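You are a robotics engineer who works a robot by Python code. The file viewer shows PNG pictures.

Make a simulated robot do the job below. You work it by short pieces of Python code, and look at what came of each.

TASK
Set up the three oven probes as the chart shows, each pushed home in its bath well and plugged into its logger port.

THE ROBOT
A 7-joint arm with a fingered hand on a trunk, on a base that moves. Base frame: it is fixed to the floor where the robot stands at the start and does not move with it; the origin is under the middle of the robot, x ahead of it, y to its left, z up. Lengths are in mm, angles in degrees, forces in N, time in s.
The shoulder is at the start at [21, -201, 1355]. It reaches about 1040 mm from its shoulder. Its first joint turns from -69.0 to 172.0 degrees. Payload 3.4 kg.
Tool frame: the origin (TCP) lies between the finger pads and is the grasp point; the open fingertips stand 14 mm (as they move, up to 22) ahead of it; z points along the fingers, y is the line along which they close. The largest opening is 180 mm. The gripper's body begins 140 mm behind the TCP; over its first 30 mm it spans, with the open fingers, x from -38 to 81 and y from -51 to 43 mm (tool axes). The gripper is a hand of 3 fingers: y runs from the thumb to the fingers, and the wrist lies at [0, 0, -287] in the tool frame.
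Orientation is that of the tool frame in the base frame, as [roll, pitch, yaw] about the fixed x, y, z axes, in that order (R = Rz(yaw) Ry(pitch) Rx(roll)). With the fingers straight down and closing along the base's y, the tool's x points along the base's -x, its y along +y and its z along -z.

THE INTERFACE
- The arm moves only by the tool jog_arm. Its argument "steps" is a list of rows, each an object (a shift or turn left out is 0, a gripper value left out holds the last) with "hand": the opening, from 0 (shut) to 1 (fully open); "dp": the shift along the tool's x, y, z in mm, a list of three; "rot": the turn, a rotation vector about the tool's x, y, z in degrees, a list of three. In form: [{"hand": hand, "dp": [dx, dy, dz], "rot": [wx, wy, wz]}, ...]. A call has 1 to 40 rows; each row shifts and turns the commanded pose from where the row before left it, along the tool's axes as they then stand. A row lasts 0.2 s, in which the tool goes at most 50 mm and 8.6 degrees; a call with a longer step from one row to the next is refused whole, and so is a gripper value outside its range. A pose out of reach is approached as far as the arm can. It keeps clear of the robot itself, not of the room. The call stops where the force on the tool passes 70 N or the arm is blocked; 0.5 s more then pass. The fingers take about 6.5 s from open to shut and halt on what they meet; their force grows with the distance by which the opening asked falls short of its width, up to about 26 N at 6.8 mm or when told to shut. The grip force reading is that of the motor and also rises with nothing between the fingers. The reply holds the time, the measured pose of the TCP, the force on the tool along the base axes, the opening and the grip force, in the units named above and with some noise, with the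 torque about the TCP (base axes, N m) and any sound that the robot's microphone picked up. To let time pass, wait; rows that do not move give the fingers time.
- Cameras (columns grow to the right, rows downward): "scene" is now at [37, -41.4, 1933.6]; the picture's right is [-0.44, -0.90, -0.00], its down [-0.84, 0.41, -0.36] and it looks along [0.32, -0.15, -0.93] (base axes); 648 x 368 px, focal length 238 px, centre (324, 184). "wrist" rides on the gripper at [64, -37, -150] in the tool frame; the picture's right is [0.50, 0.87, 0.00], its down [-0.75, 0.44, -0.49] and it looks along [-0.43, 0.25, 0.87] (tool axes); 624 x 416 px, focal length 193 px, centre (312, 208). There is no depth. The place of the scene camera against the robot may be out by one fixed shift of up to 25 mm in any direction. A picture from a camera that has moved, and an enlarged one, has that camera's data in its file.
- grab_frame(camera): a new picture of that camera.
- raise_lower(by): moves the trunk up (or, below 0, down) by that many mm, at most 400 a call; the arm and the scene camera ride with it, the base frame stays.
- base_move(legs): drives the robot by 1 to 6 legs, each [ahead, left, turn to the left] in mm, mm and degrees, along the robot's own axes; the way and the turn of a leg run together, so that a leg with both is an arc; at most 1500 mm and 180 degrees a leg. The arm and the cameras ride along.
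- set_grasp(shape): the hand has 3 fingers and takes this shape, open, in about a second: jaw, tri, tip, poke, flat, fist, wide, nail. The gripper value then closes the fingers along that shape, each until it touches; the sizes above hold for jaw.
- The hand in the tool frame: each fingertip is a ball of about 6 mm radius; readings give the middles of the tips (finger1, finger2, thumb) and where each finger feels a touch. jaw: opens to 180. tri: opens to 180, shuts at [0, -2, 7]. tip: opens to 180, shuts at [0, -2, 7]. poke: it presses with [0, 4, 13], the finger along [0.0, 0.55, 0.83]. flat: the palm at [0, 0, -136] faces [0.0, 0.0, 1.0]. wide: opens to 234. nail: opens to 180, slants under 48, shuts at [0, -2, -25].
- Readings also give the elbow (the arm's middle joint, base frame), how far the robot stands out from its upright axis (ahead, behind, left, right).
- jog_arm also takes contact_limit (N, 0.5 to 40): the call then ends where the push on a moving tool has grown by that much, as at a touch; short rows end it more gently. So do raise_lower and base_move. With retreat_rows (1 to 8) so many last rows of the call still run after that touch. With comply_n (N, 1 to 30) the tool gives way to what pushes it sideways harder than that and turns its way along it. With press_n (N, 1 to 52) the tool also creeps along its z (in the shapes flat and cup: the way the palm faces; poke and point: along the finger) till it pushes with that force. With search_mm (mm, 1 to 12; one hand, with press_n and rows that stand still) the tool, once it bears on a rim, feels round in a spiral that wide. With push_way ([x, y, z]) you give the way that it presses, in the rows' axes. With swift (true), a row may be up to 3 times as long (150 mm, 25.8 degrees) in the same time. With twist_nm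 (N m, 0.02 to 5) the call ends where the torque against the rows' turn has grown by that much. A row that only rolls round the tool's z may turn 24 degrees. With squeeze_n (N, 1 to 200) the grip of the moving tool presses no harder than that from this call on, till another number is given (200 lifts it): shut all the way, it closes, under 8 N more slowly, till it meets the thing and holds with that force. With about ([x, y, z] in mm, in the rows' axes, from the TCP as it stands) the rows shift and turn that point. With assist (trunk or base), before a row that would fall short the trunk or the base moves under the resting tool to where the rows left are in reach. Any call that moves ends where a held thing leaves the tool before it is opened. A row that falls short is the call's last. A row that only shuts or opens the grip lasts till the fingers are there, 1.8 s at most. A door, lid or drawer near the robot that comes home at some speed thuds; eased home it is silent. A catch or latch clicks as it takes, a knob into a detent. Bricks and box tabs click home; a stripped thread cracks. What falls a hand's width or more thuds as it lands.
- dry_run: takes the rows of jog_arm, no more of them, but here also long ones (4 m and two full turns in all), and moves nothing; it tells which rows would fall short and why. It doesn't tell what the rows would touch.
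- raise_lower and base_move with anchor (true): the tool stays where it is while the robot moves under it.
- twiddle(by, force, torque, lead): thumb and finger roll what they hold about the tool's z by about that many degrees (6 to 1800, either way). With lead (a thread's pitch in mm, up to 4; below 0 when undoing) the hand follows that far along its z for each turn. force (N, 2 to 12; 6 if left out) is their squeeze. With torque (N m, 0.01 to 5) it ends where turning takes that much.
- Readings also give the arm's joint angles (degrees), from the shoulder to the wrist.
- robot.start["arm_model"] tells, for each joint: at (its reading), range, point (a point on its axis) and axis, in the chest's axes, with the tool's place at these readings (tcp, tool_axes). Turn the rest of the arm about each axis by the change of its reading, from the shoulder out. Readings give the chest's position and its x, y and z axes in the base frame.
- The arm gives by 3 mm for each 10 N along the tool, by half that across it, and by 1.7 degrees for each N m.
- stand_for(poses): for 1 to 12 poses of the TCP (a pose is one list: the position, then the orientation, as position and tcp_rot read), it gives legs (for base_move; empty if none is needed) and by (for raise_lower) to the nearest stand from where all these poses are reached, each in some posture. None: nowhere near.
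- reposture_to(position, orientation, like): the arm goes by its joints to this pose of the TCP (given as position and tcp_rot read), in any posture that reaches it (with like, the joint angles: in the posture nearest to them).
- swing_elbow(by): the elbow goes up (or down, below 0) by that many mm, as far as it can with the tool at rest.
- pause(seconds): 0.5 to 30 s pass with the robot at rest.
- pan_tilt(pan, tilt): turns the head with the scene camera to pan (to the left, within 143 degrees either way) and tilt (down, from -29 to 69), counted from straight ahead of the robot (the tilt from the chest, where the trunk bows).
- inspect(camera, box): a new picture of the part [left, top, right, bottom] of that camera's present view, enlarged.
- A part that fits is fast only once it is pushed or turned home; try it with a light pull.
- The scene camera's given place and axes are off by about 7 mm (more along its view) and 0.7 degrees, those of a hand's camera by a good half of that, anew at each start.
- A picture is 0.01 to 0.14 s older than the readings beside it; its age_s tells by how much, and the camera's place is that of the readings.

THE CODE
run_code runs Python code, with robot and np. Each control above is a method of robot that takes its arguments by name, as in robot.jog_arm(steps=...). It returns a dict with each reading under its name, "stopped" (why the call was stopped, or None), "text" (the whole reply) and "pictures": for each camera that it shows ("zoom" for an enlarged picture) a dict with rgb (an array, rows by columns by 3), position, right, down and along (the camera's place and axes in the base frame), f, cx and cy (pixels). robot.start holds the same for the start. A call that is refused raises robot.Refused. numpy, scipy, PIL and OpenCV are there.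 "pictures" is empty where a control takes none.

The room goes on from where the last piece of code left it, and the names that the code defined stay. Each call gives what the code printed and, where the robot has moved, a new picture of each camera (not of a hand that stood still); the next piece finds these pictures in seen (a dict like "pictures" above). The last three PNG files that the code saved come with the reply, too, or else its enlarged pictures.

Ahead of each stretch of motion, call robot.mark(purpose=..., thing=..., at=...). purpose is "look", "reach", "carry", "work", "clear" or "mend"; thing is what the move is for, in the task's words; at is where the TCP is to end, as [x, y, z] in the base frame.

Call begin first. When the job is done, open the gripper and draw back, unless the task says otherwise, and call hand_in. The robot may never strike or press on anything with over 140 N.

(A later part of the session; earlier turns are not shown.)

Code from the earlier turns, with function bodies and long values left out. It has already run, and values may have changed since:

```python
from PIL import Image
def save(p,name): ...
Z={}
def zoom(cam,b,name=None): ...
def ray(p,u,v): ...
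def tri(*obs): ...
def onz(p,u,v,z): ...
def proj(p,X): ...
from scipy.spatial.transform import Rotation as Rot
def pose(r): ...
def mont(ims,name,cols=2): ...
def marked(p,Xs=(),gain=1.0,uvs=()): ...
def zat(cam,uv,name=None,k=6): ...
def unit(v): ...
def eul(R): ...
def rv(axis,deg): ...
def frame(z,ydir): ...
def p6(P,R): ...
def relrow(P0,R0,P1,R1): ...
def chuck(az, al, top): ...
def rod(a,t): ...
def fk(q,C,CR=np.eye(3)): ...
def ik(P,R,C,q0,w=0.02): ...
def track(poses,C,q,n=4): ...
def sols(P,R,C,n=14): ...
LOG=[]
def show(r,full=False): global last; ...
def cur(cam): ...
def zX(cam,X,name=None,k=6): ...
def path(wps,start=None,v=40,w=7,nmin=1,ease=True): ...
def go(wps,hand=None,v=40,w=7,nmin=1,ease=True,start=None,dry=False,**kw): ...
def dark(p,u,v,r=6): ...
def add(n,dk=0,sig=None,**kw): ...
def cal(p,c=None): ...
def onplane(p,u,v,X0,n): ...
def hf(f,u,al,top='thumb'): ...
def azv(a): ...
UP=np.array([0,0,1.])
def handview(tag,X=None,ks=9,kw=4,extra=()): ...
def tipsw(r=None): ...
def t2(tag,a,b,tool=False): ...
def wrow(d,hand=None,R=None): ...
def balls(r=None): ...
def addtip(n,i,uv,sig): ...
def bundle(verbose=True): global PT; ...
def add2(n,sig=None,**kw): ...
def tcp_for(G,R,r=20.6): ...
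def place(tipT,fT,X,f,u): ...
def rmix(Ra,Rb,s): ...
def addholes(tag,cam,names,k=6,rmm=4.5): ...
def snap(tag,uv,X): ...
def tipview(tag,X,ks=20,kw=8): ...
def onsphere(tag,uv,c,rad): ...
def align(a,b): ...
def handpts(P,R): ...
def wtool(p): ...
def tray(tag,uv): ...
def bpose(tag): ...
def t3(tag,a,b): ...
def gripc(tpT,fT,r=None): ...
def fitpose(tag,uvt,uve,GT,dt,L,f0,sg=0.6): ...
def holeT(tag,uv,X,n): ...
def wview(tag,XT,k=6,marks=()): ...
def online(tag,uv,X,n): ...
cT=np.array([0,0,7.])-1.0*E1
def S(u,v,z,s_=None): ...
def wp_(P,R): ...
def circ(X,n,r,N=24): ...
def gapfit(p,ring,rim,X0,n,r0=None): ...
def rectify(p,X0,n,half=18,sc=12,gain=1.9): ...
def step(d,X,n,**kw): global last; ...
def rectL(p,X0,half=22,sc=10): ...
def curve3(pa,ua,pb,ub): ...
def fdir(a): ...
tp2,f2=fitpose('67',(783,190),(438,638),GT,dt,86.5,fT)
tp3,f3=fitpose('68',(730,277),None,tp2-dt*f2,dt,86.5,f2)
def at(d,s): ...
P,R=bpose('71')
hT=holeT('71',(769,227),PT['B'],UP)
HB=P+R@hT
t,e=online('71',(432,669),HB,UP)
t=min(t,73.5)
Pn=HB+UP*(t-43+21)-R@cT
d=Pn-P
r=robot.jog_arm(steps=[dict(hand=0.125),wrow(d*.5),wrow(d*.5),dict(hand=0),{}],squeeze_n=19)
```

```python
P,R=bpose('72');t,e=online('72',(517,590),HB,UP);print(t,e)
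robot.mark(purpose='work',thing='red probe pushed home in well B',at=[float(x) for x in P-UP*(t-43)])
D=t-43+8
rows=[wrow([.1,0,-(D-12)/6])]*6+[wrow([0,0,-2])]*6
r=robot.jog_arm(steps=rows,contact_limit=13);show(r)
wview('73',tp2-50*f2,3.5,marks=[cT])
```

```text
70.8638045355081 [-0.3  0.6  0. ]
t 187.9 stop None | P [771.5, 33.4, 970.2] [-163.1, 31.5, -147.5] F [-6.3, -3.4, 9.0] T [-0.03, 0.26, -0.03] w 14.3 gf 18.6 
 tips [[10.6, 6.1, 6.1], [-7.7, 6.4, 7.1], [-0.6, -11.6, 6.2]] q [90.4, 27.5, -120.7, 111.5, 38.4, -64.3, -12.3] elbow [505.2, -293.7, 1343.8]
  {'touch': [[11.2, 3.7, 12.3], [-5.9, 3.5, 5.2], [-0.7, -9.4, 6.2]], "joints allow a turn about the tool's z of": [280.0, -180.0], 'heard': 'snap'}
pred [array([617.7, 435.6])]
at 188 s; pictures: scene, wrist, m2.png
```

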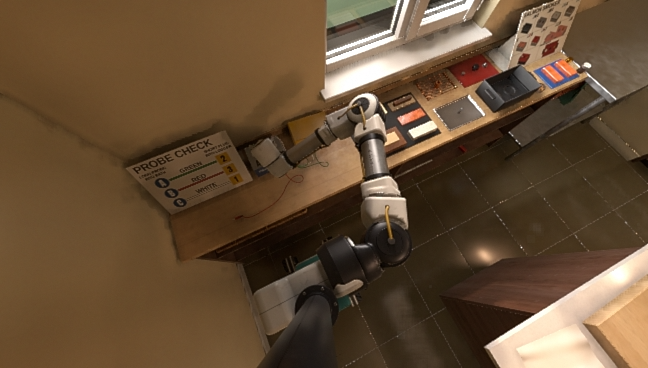

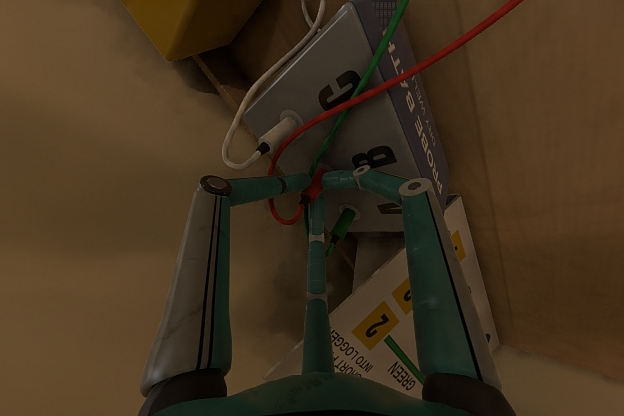

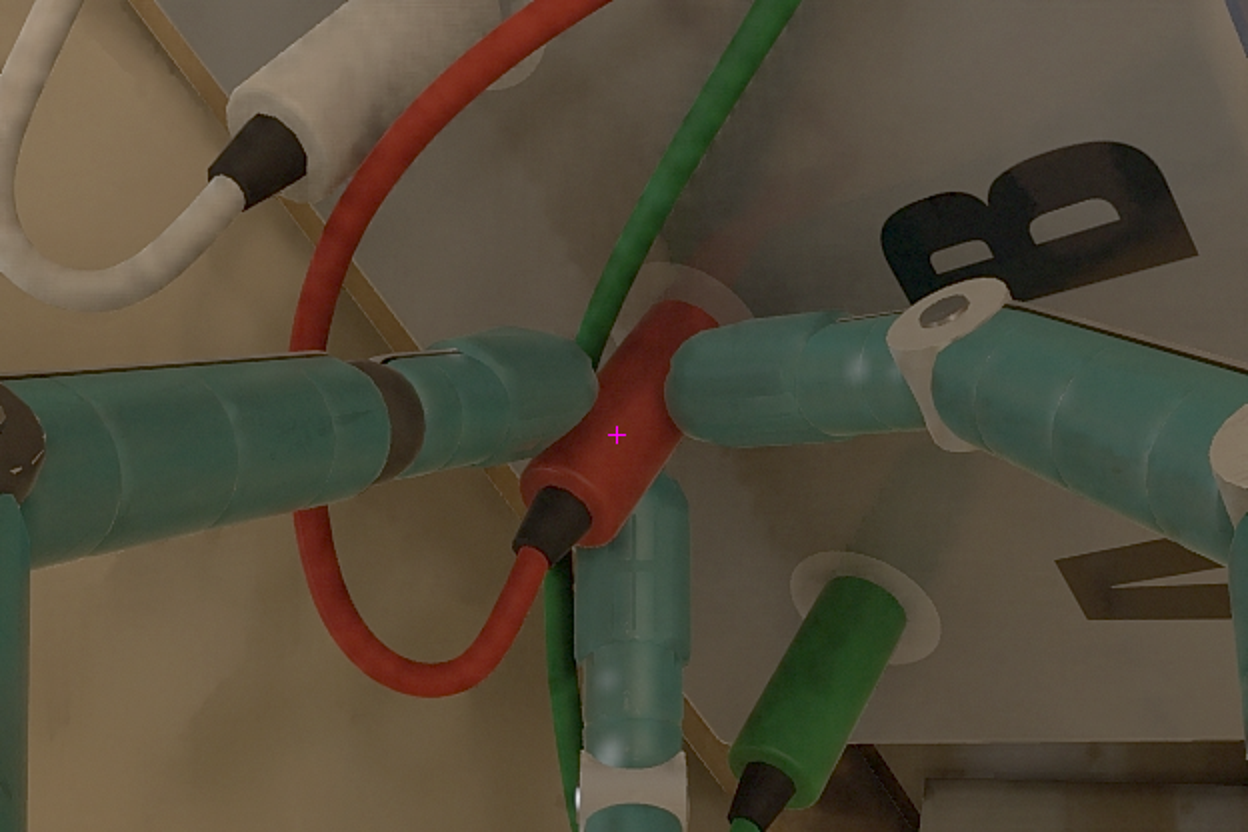

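```python
def seats(cam='wrist',name='r.png'):
    ims=[rectify(zX(cam,PT[k],None,6),PT[k],UP) for k in 'ABC']
    W=Image.new('RGB',(432*3,432))
    for i,m in enumerate(ims): W.paste(m,(432*i,0))
    W.save(name)
seats()
print(online('73',(532,553),HB,UP), online('73',(226,190),np.array([776,-19.5,944.4]),UP))
```

```text
tan 1.31
tan 1.08
tan 0.97
(np.float64(42.17716941483025), array([-0.2,  0.4,  0. ])) (np.float64(44.90041595137459), array([-0. ,  0.5,  0. ]))
at 188 s; pictures: r.png
```

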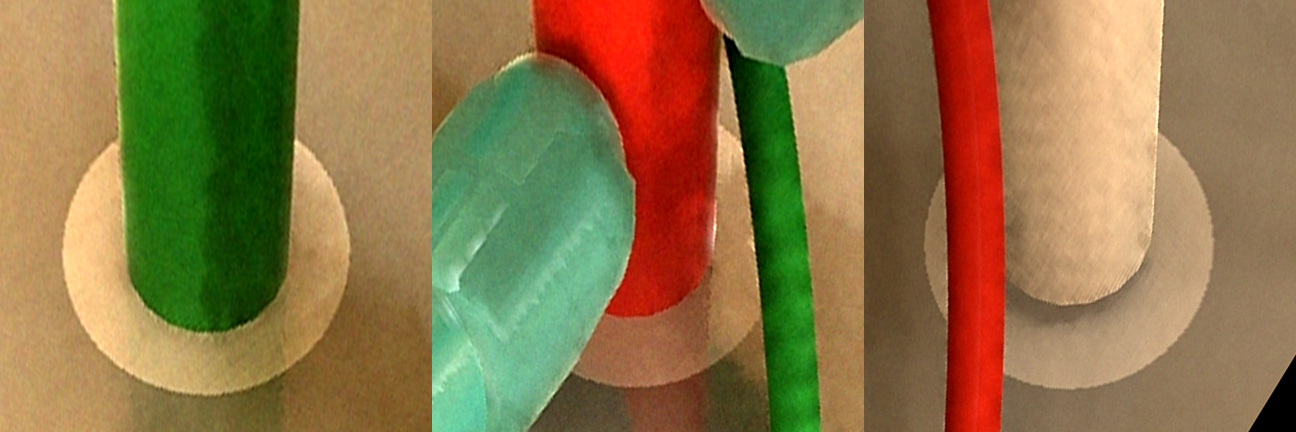

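```python
r=robot.jog_arm(steps=[wrow([.6,.4,-1.2]),wrow([.6,.4,-1.2])],contact_limit=6);show(r)
HC=np.array([776.3,-19.3,944.4])
robot.mark(purpose='clear',thing='red probe',at=[735.,25.,1000.])
r=robot.jog_arm(steps=[dict(hand=0.15)]);show(r)
seats()
wview('74',tp2-50*f2,2.5,marks=[cT])
```

```text
t 188.4 stop None | P [771.5, 33.6, 970.0] [-163.1, 31.4, -147.2] F [-8.3, -4.1, 12.2] T [0.01, 0.26, -0.02] w 14.7 gf 18.9 
 tips [[10.6, 6.1, 6.1], [-8.6, 4.6, 7.2], [-0.6, -11.6, 6.2]] q [90.4, 27.4, -120.7, 111.3, 38.4, -64.3, -12.4] elbow [502.8, -293.9, 1341.8]
  {'touch': [[11.2, 3.8, 12.3], [-5.8, 3.5, 5.7], [-1.3, -8.0, 5.8]], "joints allow a turn about the tool's z of": [280.0, -180.0]}
t 190.7 stop None | P [771.7, 33.5, 970.7] [-163.9, 30.9, -147.8] F [0.3, -0.7, -0.2] T [-0.02, 0.0, -0.02] w 28.8 gf 0.0 
 tips [[18.4, 10.2, 7.5], [-16.8, 9.8, 7.4], [0.6, -20.7, 7.3]] q [90.7, 27.7, -120.3, 111.8, 39.4, -64.3, -12.7] elbow [503.7, -294.7, 1344.1]
  {'mean force': [-0.33, -0.62, 0.22], "joints allow a turn about the tool's z of": [280.0, -180.0]}
tan 1.27
tan 1.03
tan 0.93
pred [array([619.8, 430. ])]
at 191 s; pictures: scene, wrist, r.png, m2.png
```

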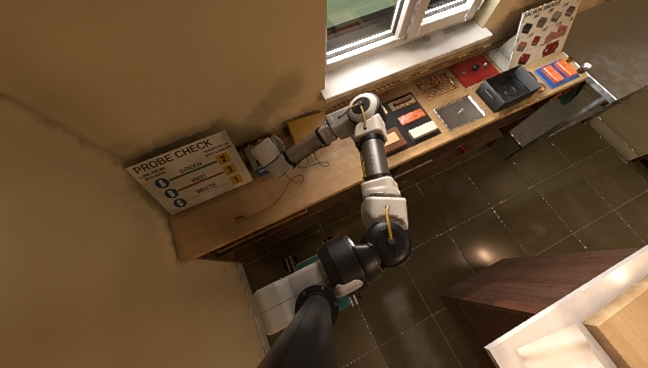

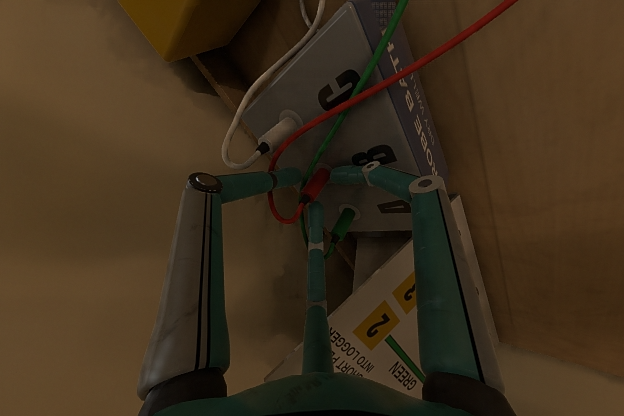

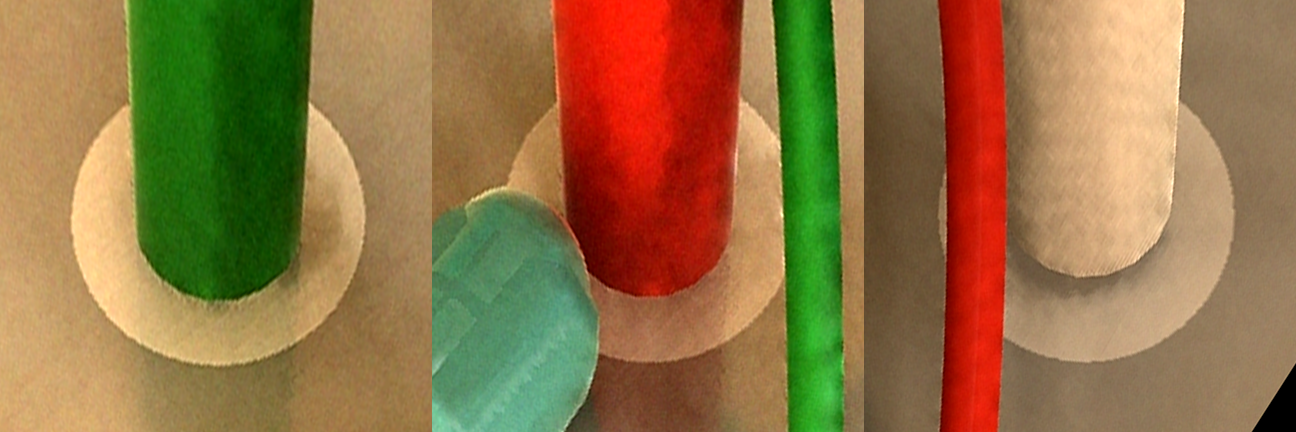

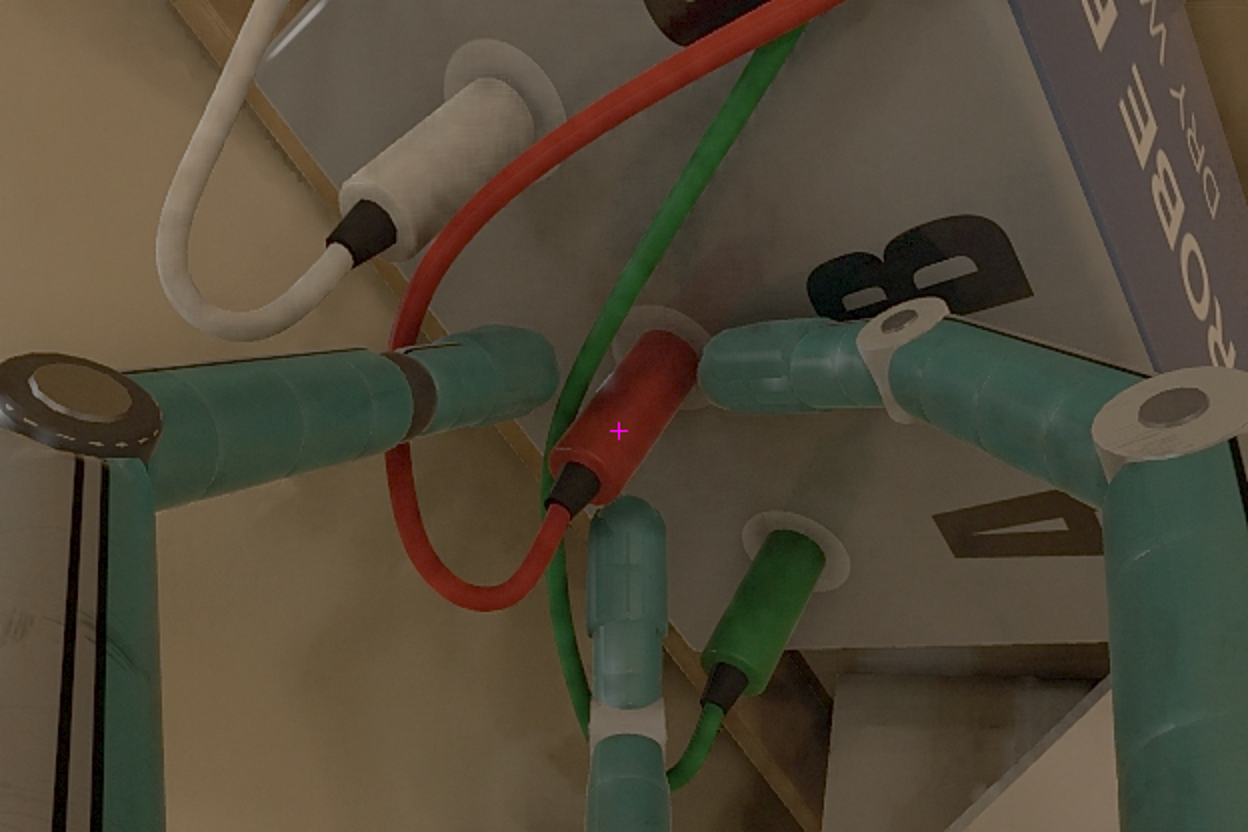

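```python
P,R=bpose('74')
Rw2=hf(-UP,azv(182),33,'f1');print(np.degrees(Rot.from_matrix(R.T@Rw2).magnitude()))
Pw=HC+UP*27-Rw2@cT
robot.mark(purpose='mend',thing='white probe in well C',at=[float(x) for x in Pw])
go([(P+[-5,0,15],R),(P+[-24,-1,33],R),(P+[-42,-24,42],rmix(R,Rw2,.5)),(Pw+[-36,0,24],Rw2)],start=(P,R),v=14)
handview('75',HC+[0,10,30],ks=8,kw=2.5,extra=[HC+27*UP]);print(handpts(Pw,Rw2))
```

```text
4.684787554982183
t 193.2 stop None | P [738.9, -19.1, 990.8] [-161.3, 28.8, -143.2] F [-0.7, 0.1, 0.2] T [0.03, 0.04, -0.01] w 27.9 gf 0.1 
 tips [[18.4, 10.2, 7.5], [-16.8, 9.8, 7.4], [0.0, -19.7, 6.9]] q [94.7, 36.2, -122.8, 121.4, 38.7, -65.3, -17.5] elbow [478.9, -348.1, 1366.9]
  {"joints allow a turn about the tool's z of": [290.0, -170.0]}
{'f1pip': [682.0, -23.0, 1004.0], 'f1dip': [721.0, -21.0, 971.0], 'f2pip': [756.0, 32.0, 1053.0], 'f2dip': [777.0, 21.0, 1009.0], 'thpip': [759.0, -72.0, 1053.0], 'thdip': [780.0, -59.0, 1009.0], 'cam': [656.0, -88.0, 1091.0], 'palm': [690.0, -22.0, 1103.0], 'wrist': [615.0, -25.0, 1217.0]}
at 193 s; pictures: scene, wrist, m1.png, m2.png
```

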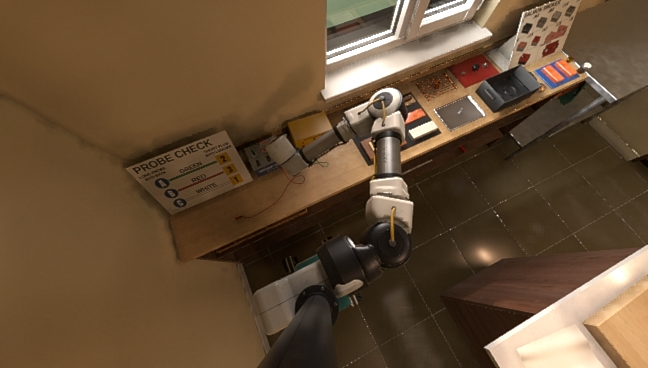

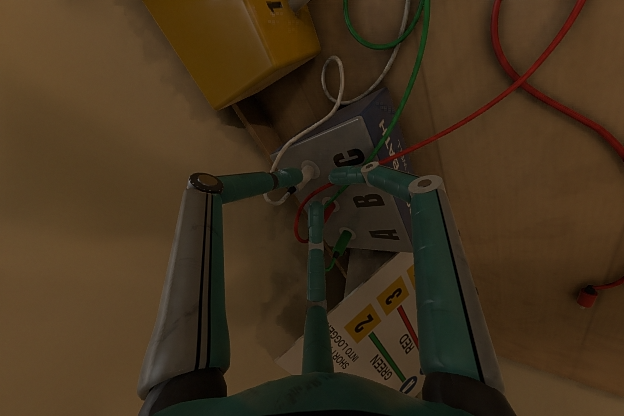

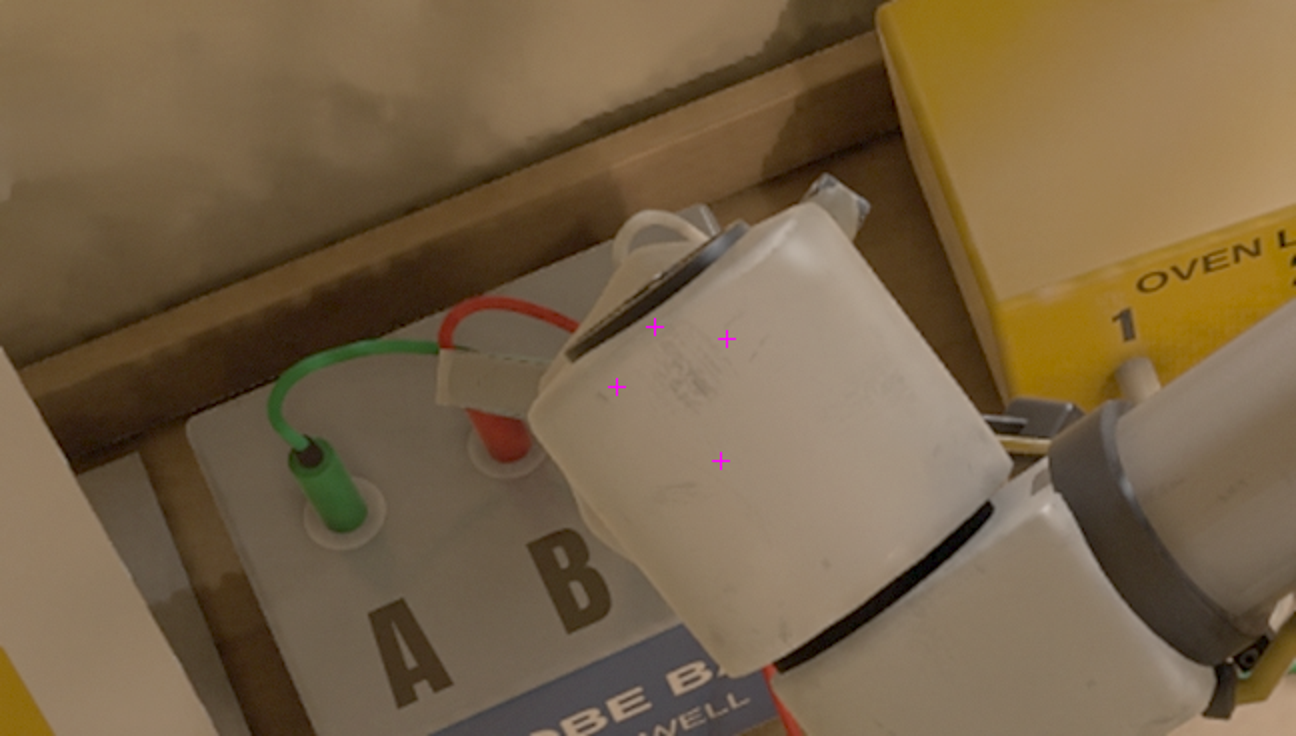

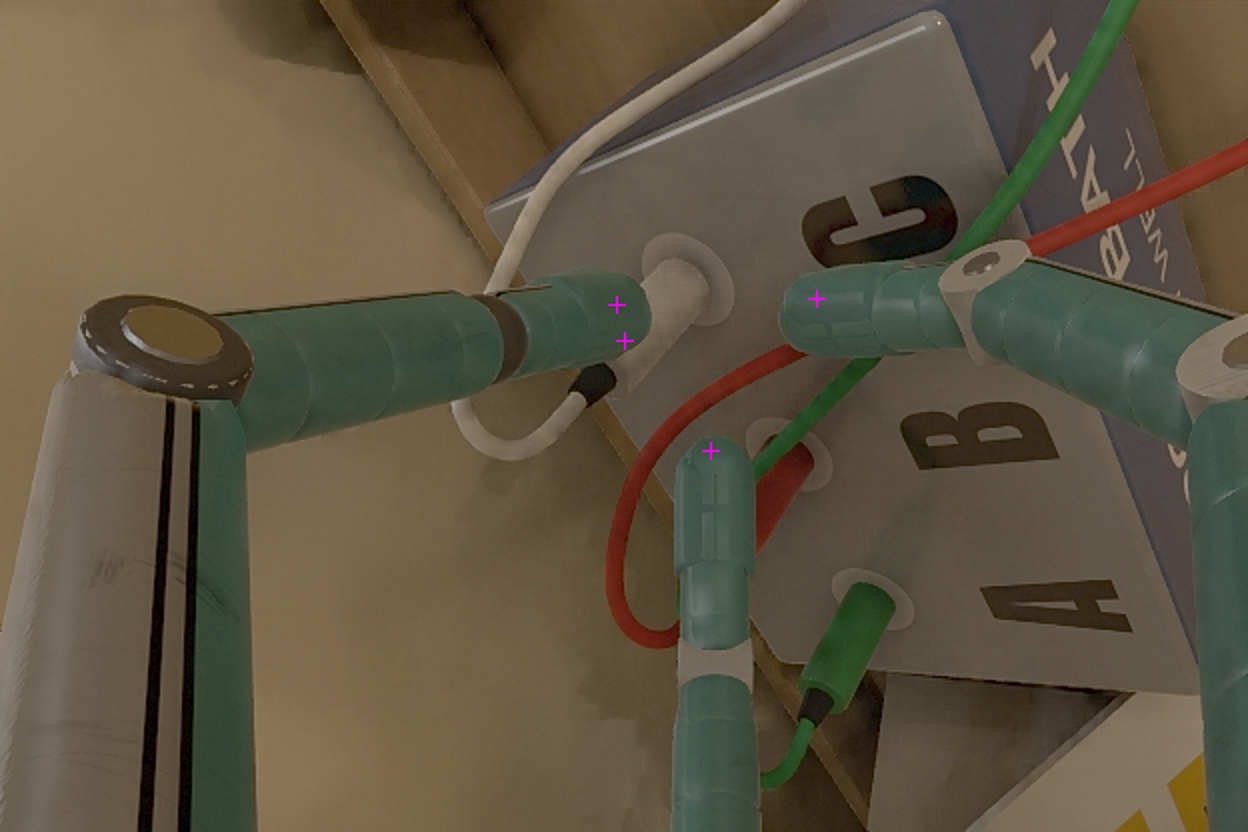

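```python
RC=curve3(Z['w74'],[(558,512),(525,578),(485,600),(430,560),(400,470),(404,340),(425,270),(500,190),(600,120),(720,55),(825,0)],Z['w75'],[(655,637),(622,605),(615,560),(628,495),(660,440),(720,392),(790,355)])
print(online('75',(578,398),HC,UP),online('74',(340,252),HC,UP))
WC=curve3(Z['w74'],[(340,252),(290,308),(235,325),(185,290),(172,230),(205,140),(265,10)],Z['w75'],[(578,398),(545,435),(508,453),(470,430),(500,280),(530,220)])
```

```text
(array([ 781.7,   36.5, 1004.8]), [0.0, 0.0])
(array([ 766. ,   13.3, 1016.6]), [0.0, 0.0])
(array([1028.1,  174.3,  841.4]), [0.0, 0.0])
(array([ 756.4,   -6.7, 1007.8]), [0.0, 0.0])
(array([ 745.4,  -15.1, 1003.6]), [0.0, 0.0])
(array([736.5, -17.1, 994. ]), [0.0, 0.0])
(array([726.6, -16.7, 985. ]), [0.0, 0.0])
(np.float64(45.06161789676227), array([-0. ,  0.1,  0. ])) (np.float64(46.037201884288024), array([ 0. , -0.2,  0. ]))
(array([772.7, -19.8, 992.8]), [0.0, 0.0])
(array([ 776.2,  -18.1, 1001.9]), [0.0, 0.0])
(array([ 776.1,  -21.1, 1011. ]), [0.0, 0.0])
(array([ 795.7,  -22.5, 1002.6]), [0.4, 0.4])
(array([786.7, -43.6, 982.3]), [0.0, 0.0])
(array([782.4, -49.8, 970.8]), [0.0, 0.0])
at 193 s; pictures: none, as the robot has not moved
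```

```python
p=zX('wrist',np.array([755,0,988.]),'w75b',5);q=cal(p)
im=np.asarray(p['rgb']).astype(float)
from scipy import ndimage as ni
big=np.stack([ni.zoom(im[...,c],4,order=1) for c in range(3)],-1)
m=(big[...,0]/(big[...,1]+1)>2.0)
dtm=ni.distance_transform_edt(m)/4
mx=(ni.maximum_filter(dtm,41)==dtm)&(dtm>5)
for y,x in zip(*np.nonzero(mx)):
    u,v=(x+.5)/4,(y+.5)/4;d=q['along']+q['right']*(u-q['cx'])/q['f']+q['down']*(v-q['cy'])/q['f']
    print(int(u*2),int(v*2),round(dtm[y,x],2),q['position']+d*q['f']*2.2/dtm[y,x])
i2=marked(q,[],gain=1.7);i2.resize((1248,832),Image.BICUBIC).save('m2.png')
# calibration on the earlier picture near the cord exit
p=Z['w74'];q=cal(p);im=np.asarray(p['rgb']).astype(float);big=np.stack([ni.zoom(im[...,c],4,order=1) for c in range(3)],-1)
dtm=ni.distance_transform_edt(big[...,0]/(big[...,1]+1)>2.0)/4;mx=(ni.maximum_filter(dtm,61)==dtm)&(dtm>4)&(dtm<12);print();lu=None
for y,x in zip(*np.nonzero(mx)):
    u,v=(x+.5)/4,(y+.5)/4;d=q['along']+q['right']*(u-q['cx'])/q['f']+q['down']*(v-q['cy'])/q['f']
    if lu is None or abs(u-lu[0])+abs(v-lu[1])>10: print(int(u*2),int(v*2),round(dtm[y,x],2),q['position']+d*q['f']*2.2/dtm[y,x])
    lu=(u,v)
```

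```text
810 160 10.31 [753.2  -0.5 956.7]
800 165 10.29 [754.3  -0.5 957.3]
799 165 10.29 [754.4  -0.5 957.4]
778 175 10.18 [757.4   0.2 957.7]
774 177 10.18 [757.8   0.1 958. ]
771 179 10.18 [758.    0.1 958.3]
770 179 10.18 [758.1   0.1 958.4]
760 185 10.18 [758.9  -0.  959.3]
738 196 10.15 [761.1   0.1 960.9]
718 207 10.08 [763.7   0.6 961.7]
679 232 9.95 [768.8   1.6 963.8]
663 242 9.92 [770.5   1.9 965. ]
647 253 9.85 [772.9   2.6 965.7]
613 281 9.74 [777.6   4.2 968. ]
594 300 9.74 [779.3   4.8 970.4]
594 300 9.74 [779.4   4.8 970.5]
581 314 9.74 [780.5   5.4 972.2]
579 317 9.74 [780.7   5.5 972.5]
569 329 9.78 [780.9   5.6 974.5]
544 364 9.86 [782.    6.5 979.4]
543 364 9.86 [782.    6.5 979.5]
533 382 10.26 [776.9   3.9 986. ]
533 383 10.26 [776.9   4.  986.1]
526 398 10.11 [779.7   6.1 985.9]
521 408 10.06 [781.    7.2 986.3]
516 421 10.04 [781.8   8.2 987.2]
515 422 10.04 [781.9   8.3 987.3]
800 430 19.12 [ 696.9  -26.9 1033.9]
502 458 9.85 [786.1  12.4 988.4]
497 479 9.8 [787.4  14.4 989.7]
486 525 9.71 [790.2  18.7 992.6]
486 526 9.71 [790.2  18.8 992.6]
484 538 9.75 [789.7  19.2 994.1]
482 551 9.58 [792.8  22.1 993.3]
480 568 9.55 [793.6  23.8 994.3]
479 583 9.5 [794.7  25.6 994.9]
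479 583 9.5 [794.7  25.6 994.9]
479 584 9.5 [794.7  25.7 995. ]
479 584 9.5 [794.7  25.7 995. ]
479 585 9.5 [794.8  25.8 995.1]
479 585 9.5 [794.8  25.8 995.1]
479 586 9.5 [794.8  25.8 995.1]
479 586 9.5 [794.8  25.9 995.2]
479 587 9.5 [794.8  25.9 995.2]
479 587 9.5 [794.8  26.  995.2]
479 588 9.5 [794.8  26.  995.3]
479 588 9.5 [794.8  26.1 995.3]
479 589 9.5 [794.8  26.1 995.4]
478 589 9.5 [794.8  26.1 995.4]
479 589 9.5 [794.8  26.2 995.4]
478 590 9.5 [794.8  26.2 995.5]
479 590 9.5 [794.8  26.2 995.4]
478 590 9.5 [794.8  26.2 995.5]
479 590 9.5 [794.8  26.2 995.5]
478 591 9.5 [794.8  26.3 995.5]
479 591 9.5 [794.8  26.3 995.5]
478 591 9.5 [794.8  26.3 995.6]
479 591 9.5 [794.8  26.3 995.5]
478 592 9.5 [794.8  26.4 995.6]
479 592 9.5 [794.8  26.4 995.6]
478 592 9.5 [794.8  26.4 995.6]
479 592 9.5 [794.8  26.4 995.6]
478 593 9.5 [794.8  26.4 995.7]
479 593 9.5 [794.8  26.5 995.7]
478 593 9.5 [794.8  26.5 995.7]
479 593 9.5 [794.8  26.5 995.7]
478 594 9.5 [794.9  26.5 995.8]
479 594 9.5 [794.8  26.6 995.7]
478 594 9.5 [794.9  26.6 995.8]
479 594 9.5 [794.8  26.6 995.8]
478 595 9.5 [794.9  26.6 995.8]
479 595 9.5 [794.8  26.6 995.8]
478 595 9.5 [794.9  26.7 995.9]
479 595 9.5 [794.8  26.7 995.8]
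478 596 9.5 [794.9  26.7 995.9]
479 596 9.5 [794.8  26.7 995.9]
478 596 9.5 [794.9  26.7 995.9]
479 596 9.5 [794.8  26.8 995.9]
478 597 9.5 [794.9  26.8 996. ]
479 597 9.5 [794.8  26.8 996. ]
478 597 9.5 [794.9  26.8 996. ]
479 597 9.5 [794.8  26.9 996. ]
478 598 9.5 [794.9  26.9 996.1]
479 598 9.5 [794.8  26.9 996. ]
478 598 9.5 [794.9  26.9 996.1]
479 598 9.5 [794.8  26.9 996.1]
478 599 9.5 [794.9  27.  996.1]
479 599 9.5 [794.8  27.  996.1]
478 599 9.5 [794.9  27.  996.2]
479 599 9.5 [794.8  27.  996.1]
478 600 9.5 [794.9  27.1 996.2]
479 600 9.5 [794.8  27.1 996.2]
478 600 9.5 [794.9  27.1 996.2]
479 600 9.5 [794.9  27.1 996.2]
478 601 9.5 [794.9  27.1 996.3]
479 601 9.5 [794.9  27.2 996.3]
478 601 9.5 [794.9  27.2 996.3]
479 601 9.5 [794.9  27.2 996.3]
479 602 9.5 [794.9  27.3 996.3]
479 602 9.5 [794.9  27.3 996.4]
479 603 9.5 [794.9  27.3 996.4]
479 603 9.5 [794.9  27.4 996.4]
479 604 9.5 [794.9  27.4 996.5]
479 604 9.5 [794.9  27.5 996.5]
479 605 9.5 [794.9  27.5 996.6]
479 605 9.5 [794.9  27.6 996.6]
479 606 9.5 [794.9  27.6 996.6]
479 606 9.5 [794.9  27.7 996.7]
480 624 9.5 [794.9  29.3 997.9]
483 638 9.41 [796.3  31.8 997.9]
486 653 9.41 [796.1  33.3 998.8]
487 655 9.41 [796.1  33.4 998.9]
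516 703 9.55 [ 791.6   37.6 1002.3]
516 704 9.55 [ 791.5   37.7 1002.3]
517 704 9.55 [ 791.5   37.8 1002.4]
517 705 9.55 [ 791.5   37.8 1002.4]
539 719 9.41 [ 792.    42.1 1000.8]
561 725 9.5 [ 788.7   42.6 1000.9]
562 725 9.5 [ 788.6   42.7 1000.9]
562 725 9.5 [ 788.6   42.7 1000.9]
563 725 9.5 [ 788.5   42.7 1000.8]
563 725 9.5 [ 788.5   42.7 1000.8]
564 725 9.5 [ 788.4   42.8 1000.8]
564 725 9.5 [ 788.4   42.8 1000.8]
565 725 9.5 [ 788.4   42.8 1000.7]
565 725 9.5 [ 788.3   42.8 1000.7]
566 725 9.5 [ 788.3   42.9 1000.7]
566 725 9.5 [ 788.2   42.9 1000.6]
567 725 9.5 [ 788.2   42.9 1000.6]
567 725 9.5 [ 788.1   43.  1000.6]
568 725 9.5 [ 788.1   43.  1000.6]
568 725 9.5 [ 788.1   43.  1000.5]
569 725 9.5 [ 788.    43.  1000.5]
569 725 9.5 [ 788.    43.1 1000.5]
570 725 9.5 [ 787.9   43.1 1000.4]
570 725 9.5 [ 787.9   43.1 1000.4]

708 0 6.73 [747.8 -15.2 921.2]
756 25 9.96 [714.4 -15.1 971. ]
723 42 9.84 [717.9 -15.5 972.8]
708 50 9.78 [719.6 -15.7 973.5]
670 74 8.46 [733.3 -13.9 961.9]
642 91 8.39 [736.7 -14.1 964.1]
618 105 8.16 [741.4 -14.1 963.9]
604 114 8.16 [742.8 -14.2 965.6]
584 127 8.05 [746.2 -14.2 966.6]
557 145 7.97 [749.9 -14.2 969. ]
518 174 7.78 [756.5 -13.8 971.7]
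466 221 7.5 [766.2 -12.3 976.1]
417 294 7.16 [777.8  -7.5 982.5]
398 463 6.5 [795.2  13.6 994.1]
404 504 6.58 [793.5  18.6 999.3]
551 532 6.6 [776.4  35.1 991.4]
427 563 6.54 [ 792.5   28.2 1004. ]
525 578 6.31 [785.8  41.4 995. ]
440 579 6.6 [ 790.    30.8 1005.4]
508 594 6.39 [786.5  40.9 999.2]
480 599 6.5 [ 787.7   37.8 1003.3]
at 193 s; pictures: m2.png
```

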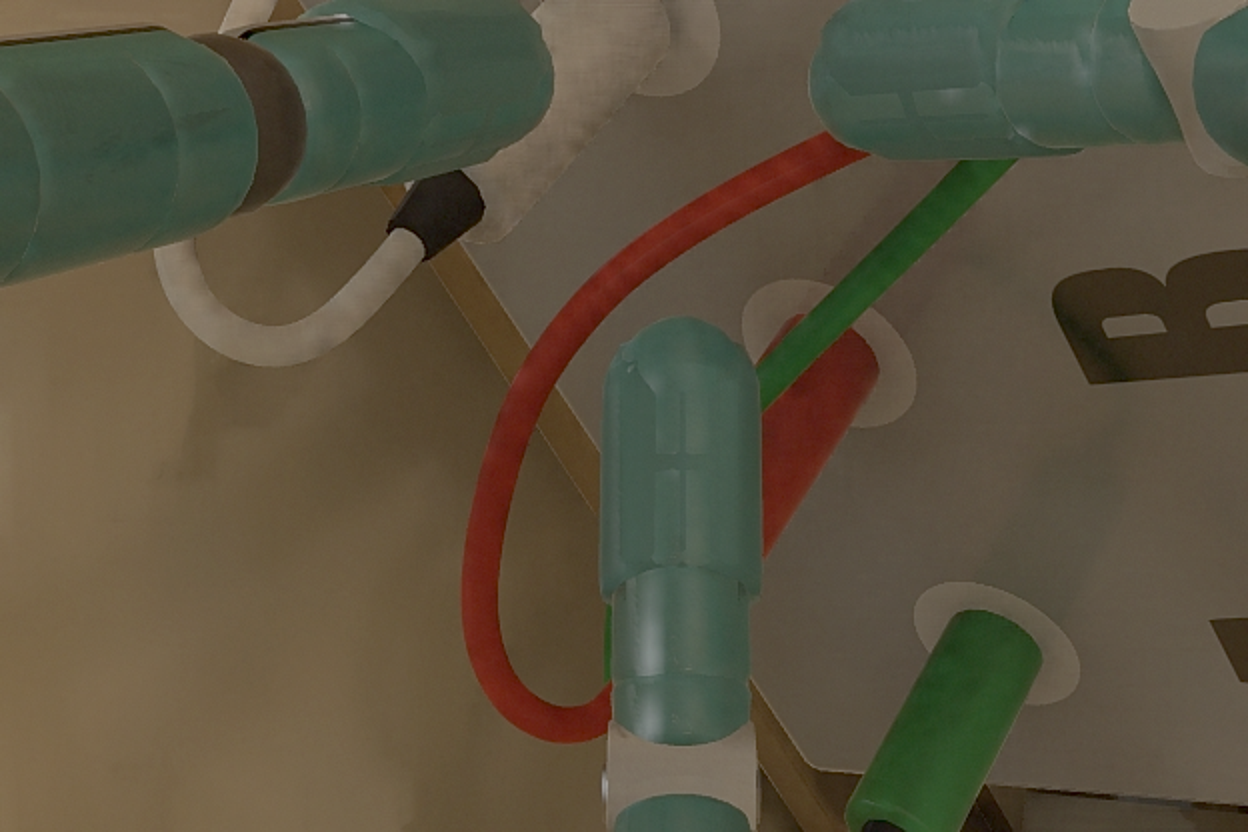

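```python
P,R=bpose('75');Pw=HC+UP*27.5-Rw2@cT+[1,0,0]
go([(Pw+[-16,-.5,9],Rw2),(Pw,Rw2)],start=(P,R),hand=0.125,v=7,contact_limit=5,ease=False)
wview('76',cT,4,marks=[cT])
```

```text
t 195.3 stop None | P [772.0, -19.8, 977.2] [-161.7, 28.3, -143.3] F [0.6, -0.1, 0.8] T [0.02, -0.03, 0.0] w 21.8 gf 0.0 
 tips [[14.5, 9.1, 7.2], [-14.8, 8.7, 7.6], [-0.1, -17.2, 7.1]] q [93.4, 34.4, -122.2, 114.6, 40.9, -61.5, -21.1] elbow [481.1, -336.8, 1359.2]
  {"joints allow a turn about the tool's z of": [290.0, -170.0]}
pred [array([623.6, 416. ])]
at 195 s; pictures: scene, wrist, m2.png
```

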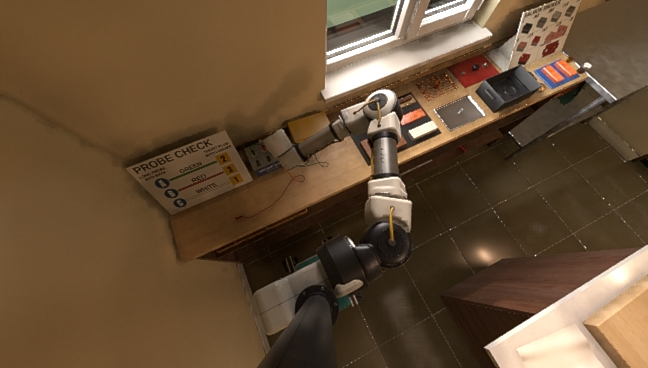

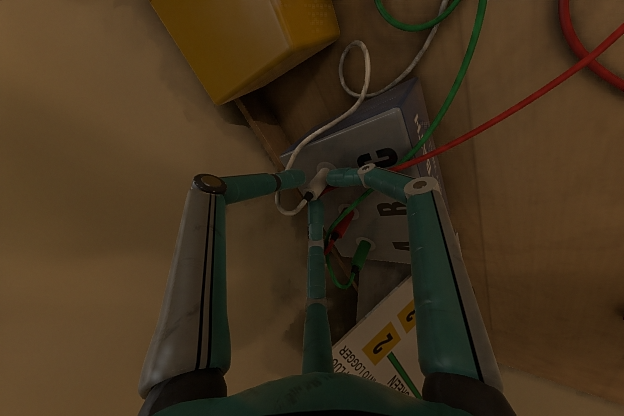

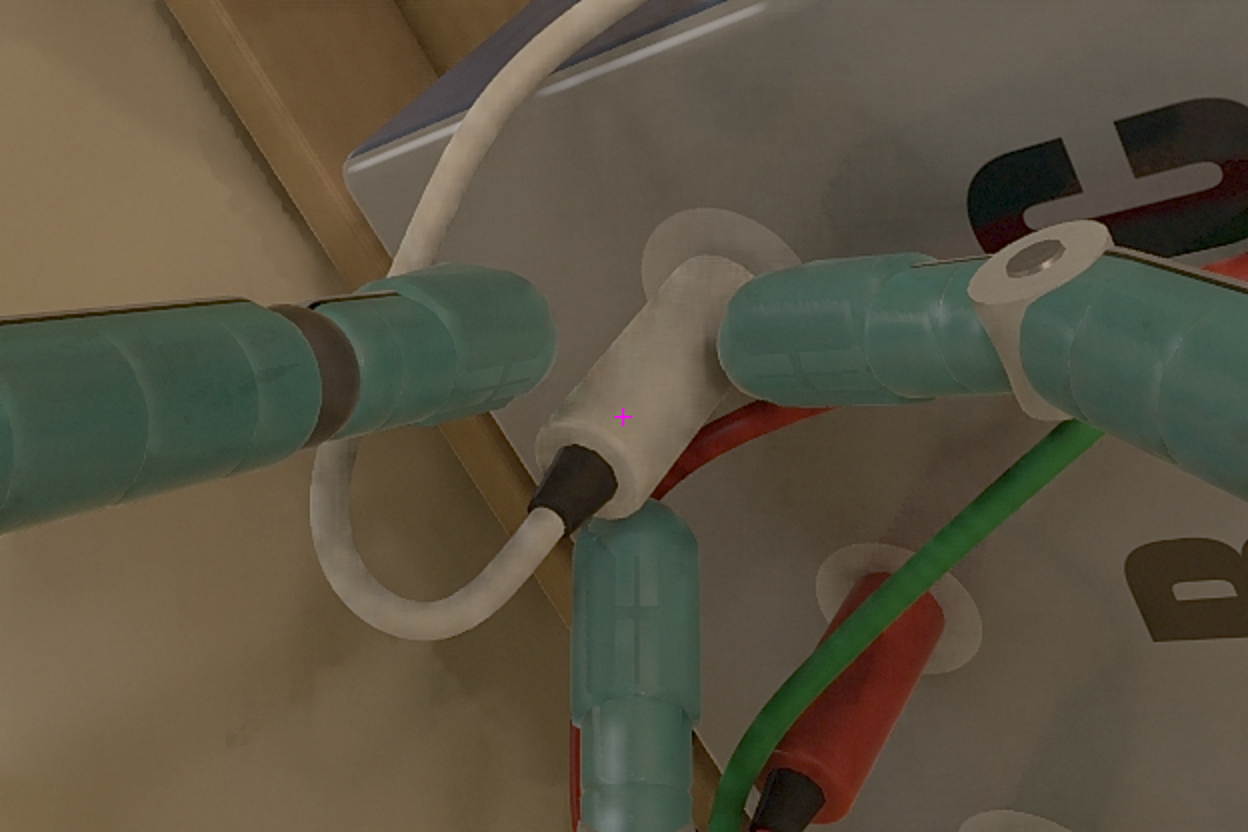

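```python
r=robot.jog_arm(steps=[dict(hand=0),{}],squeeze_n=17);show(r)
r=robot.jog_arm(steps=[wrow([0,0,-2])]*4,contact_limit=10);show(r)
seats();wview('77',cT,4,marks=[cT])
```

```text
t 196.4 stop None | P [771.7, -20.0, 976.7] [-161.9, 28.0, -143.2] F [-0.4, 0.3, 0.2] T [0.02, 0.07, 0.03] w 11.1 gf 11.7 
 tips [[9.6, 5.8, 7.5], [-9.5, 6.4, 7.6], [-0.1, -11.0, 7.7]] q [93.4, 34.3, -122.2, 114.6, 41.1, -61.4, -21.2] elbow [481.1, -336.8, 1359.2]
  {'mean force': [-0.17, -0.01, 0.3], 'touch': [[8.0, 5.1, 10.8], [-7.0, 3.4, 7.6], [-0.9, -7.6, 5.9]], "joints allow a turn about the tool's z of": [290.0, -170.0]}
t 197.5 stop None | P [770.8, -20.1, 973.4] [-161.9, 28.0, -143.2] F [-4.3, -1.7, 8.1] T [0.02, 0.19, 0.0] w 11.4 gf 17.3 
 tips [[8.0, 4.9, 5.8], [-10.4, 5.7, 6.8], [-0.1, -11.0, 7.7]] q [92.9, 34.2, -122.2, 114.0, 40.8, -61.2, -21.2] elbow [488.3, -333.7, 1355.0]
  {'touch': [[7.9, 3.8, 12.3], [-8.2, 4.5, 7.3], [-0.9, -8.1, 6.8]], "joints allow a turn about the tool's z of": [290.0, -170.0]}
tan 1.46
tan 1.17
tan 0.94
pred [array([623.6, 416. ])]
at 198 s; pictures: scene, wrist, r.png, m2.png
```

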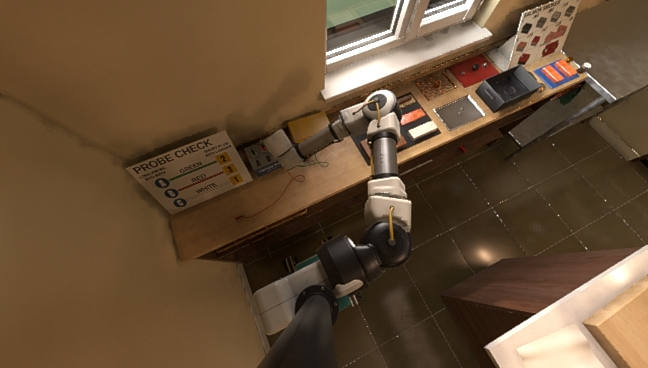

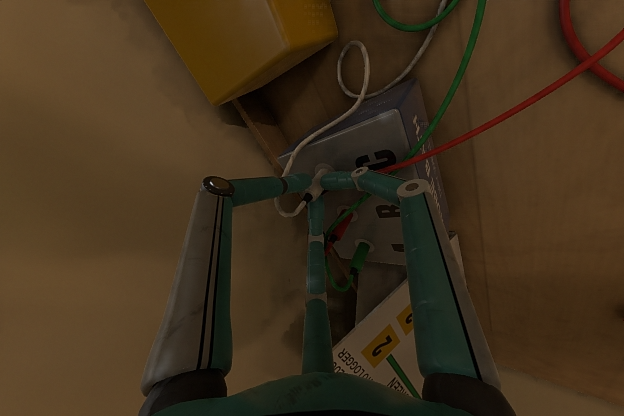

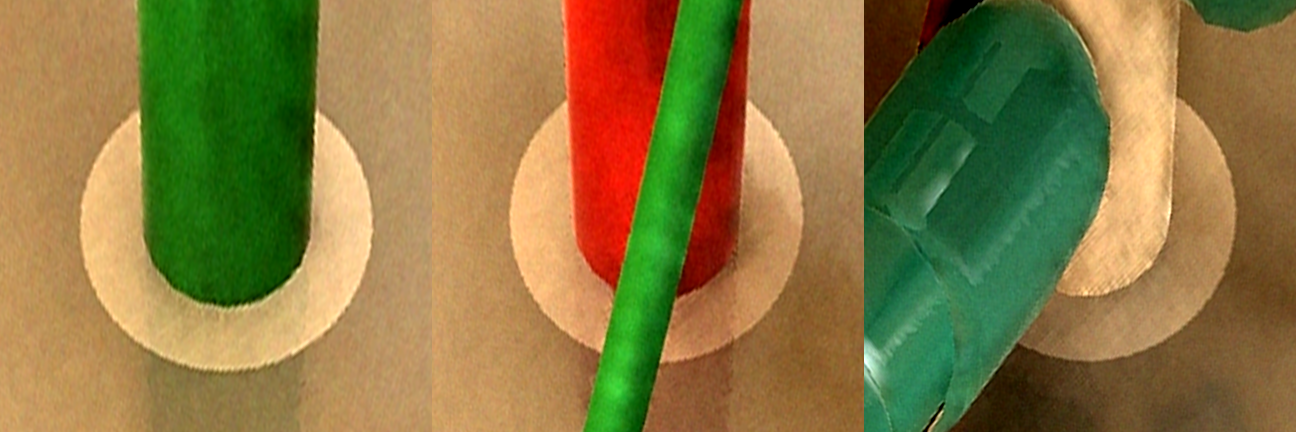

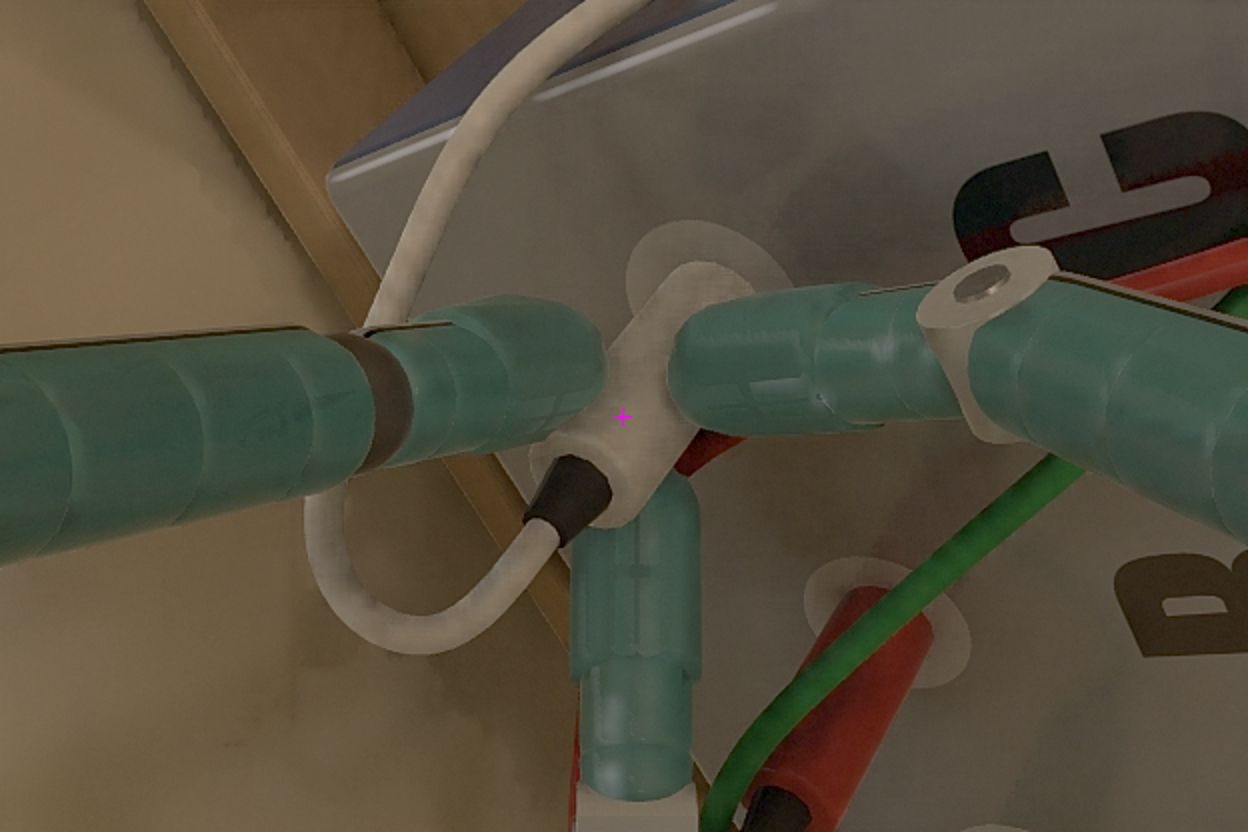

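```python
r=robot.jog_arm(steps=[wrow([-.3,0,-1.6])]*2,contact_limit=6);show(r)
robot.mark(purpose='clear',thing='white probe',at=[735.,-20.,1010.])
r=robot.jog_arm(steps=[dict(hand=0.14)]);show(r)
seats()
for X,k,n in [((580,20,865),2.6,'a.png'),((545,275,866),10,'b.png')]:
    p=zX('scene',np.array(X,float),'s78'+n[0],k);im=marked(cal(p),[],gain=1.7);im.resize((im.width*2,im.height*2),Image.BICUBIC).save(n)
```

```text
t 198.1 stop None | P [770.5, -20.0, 973.0] [-161.9, 28.4, -143.3] F [-4.0, -1.0, 11.6] T [-0.01, 0.16, -0.01] w 11.5 gf 16.6 
 tips [[8.0, 4.9, 5.8], [-10.4, 5.7, 6.8], [-0.1, -11.0, 7.7]] q [92.8, 34.2, -122.2, 114.0, 40.5, -61.2, -21.1] elbow [485.3, -334.2, 1356.4]
  {'touch': [[8.9, 5.5, 11.5], [-7.8, 4.5, 7.1], [-0.7, -7.5, 6.4]], "joints allow a turn about the tool's z of": [290.0, -170.0]}
t 199.9 stop None | P [771.1, -20.1, 973.6] [-161.8, 28.2, -143.3] F [-0.5, 0.3, 0.1] T [-0.01, 0.0, -0.01] w 27.7 gf 0.1 
 tips [[17.9, 10.4, 7.2], [-17.0, 9.9, 6.8], [0.3, -19.4, 7.4]] q [92.9, 34.3, -122.1, 114.4, 40.5, -61.5, -21.1] elbow [483.1, -334.0, 1356.2]
  {'mean force': [-0.07, -0.08, 0.64], "joints allow a turn about the tool's z of": [290.0, -170.0]}
tan 1.46
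tan 1.17
tan 0.94
at 200 s; pictures: scene, wrist, r.png, a.png, b.png
```

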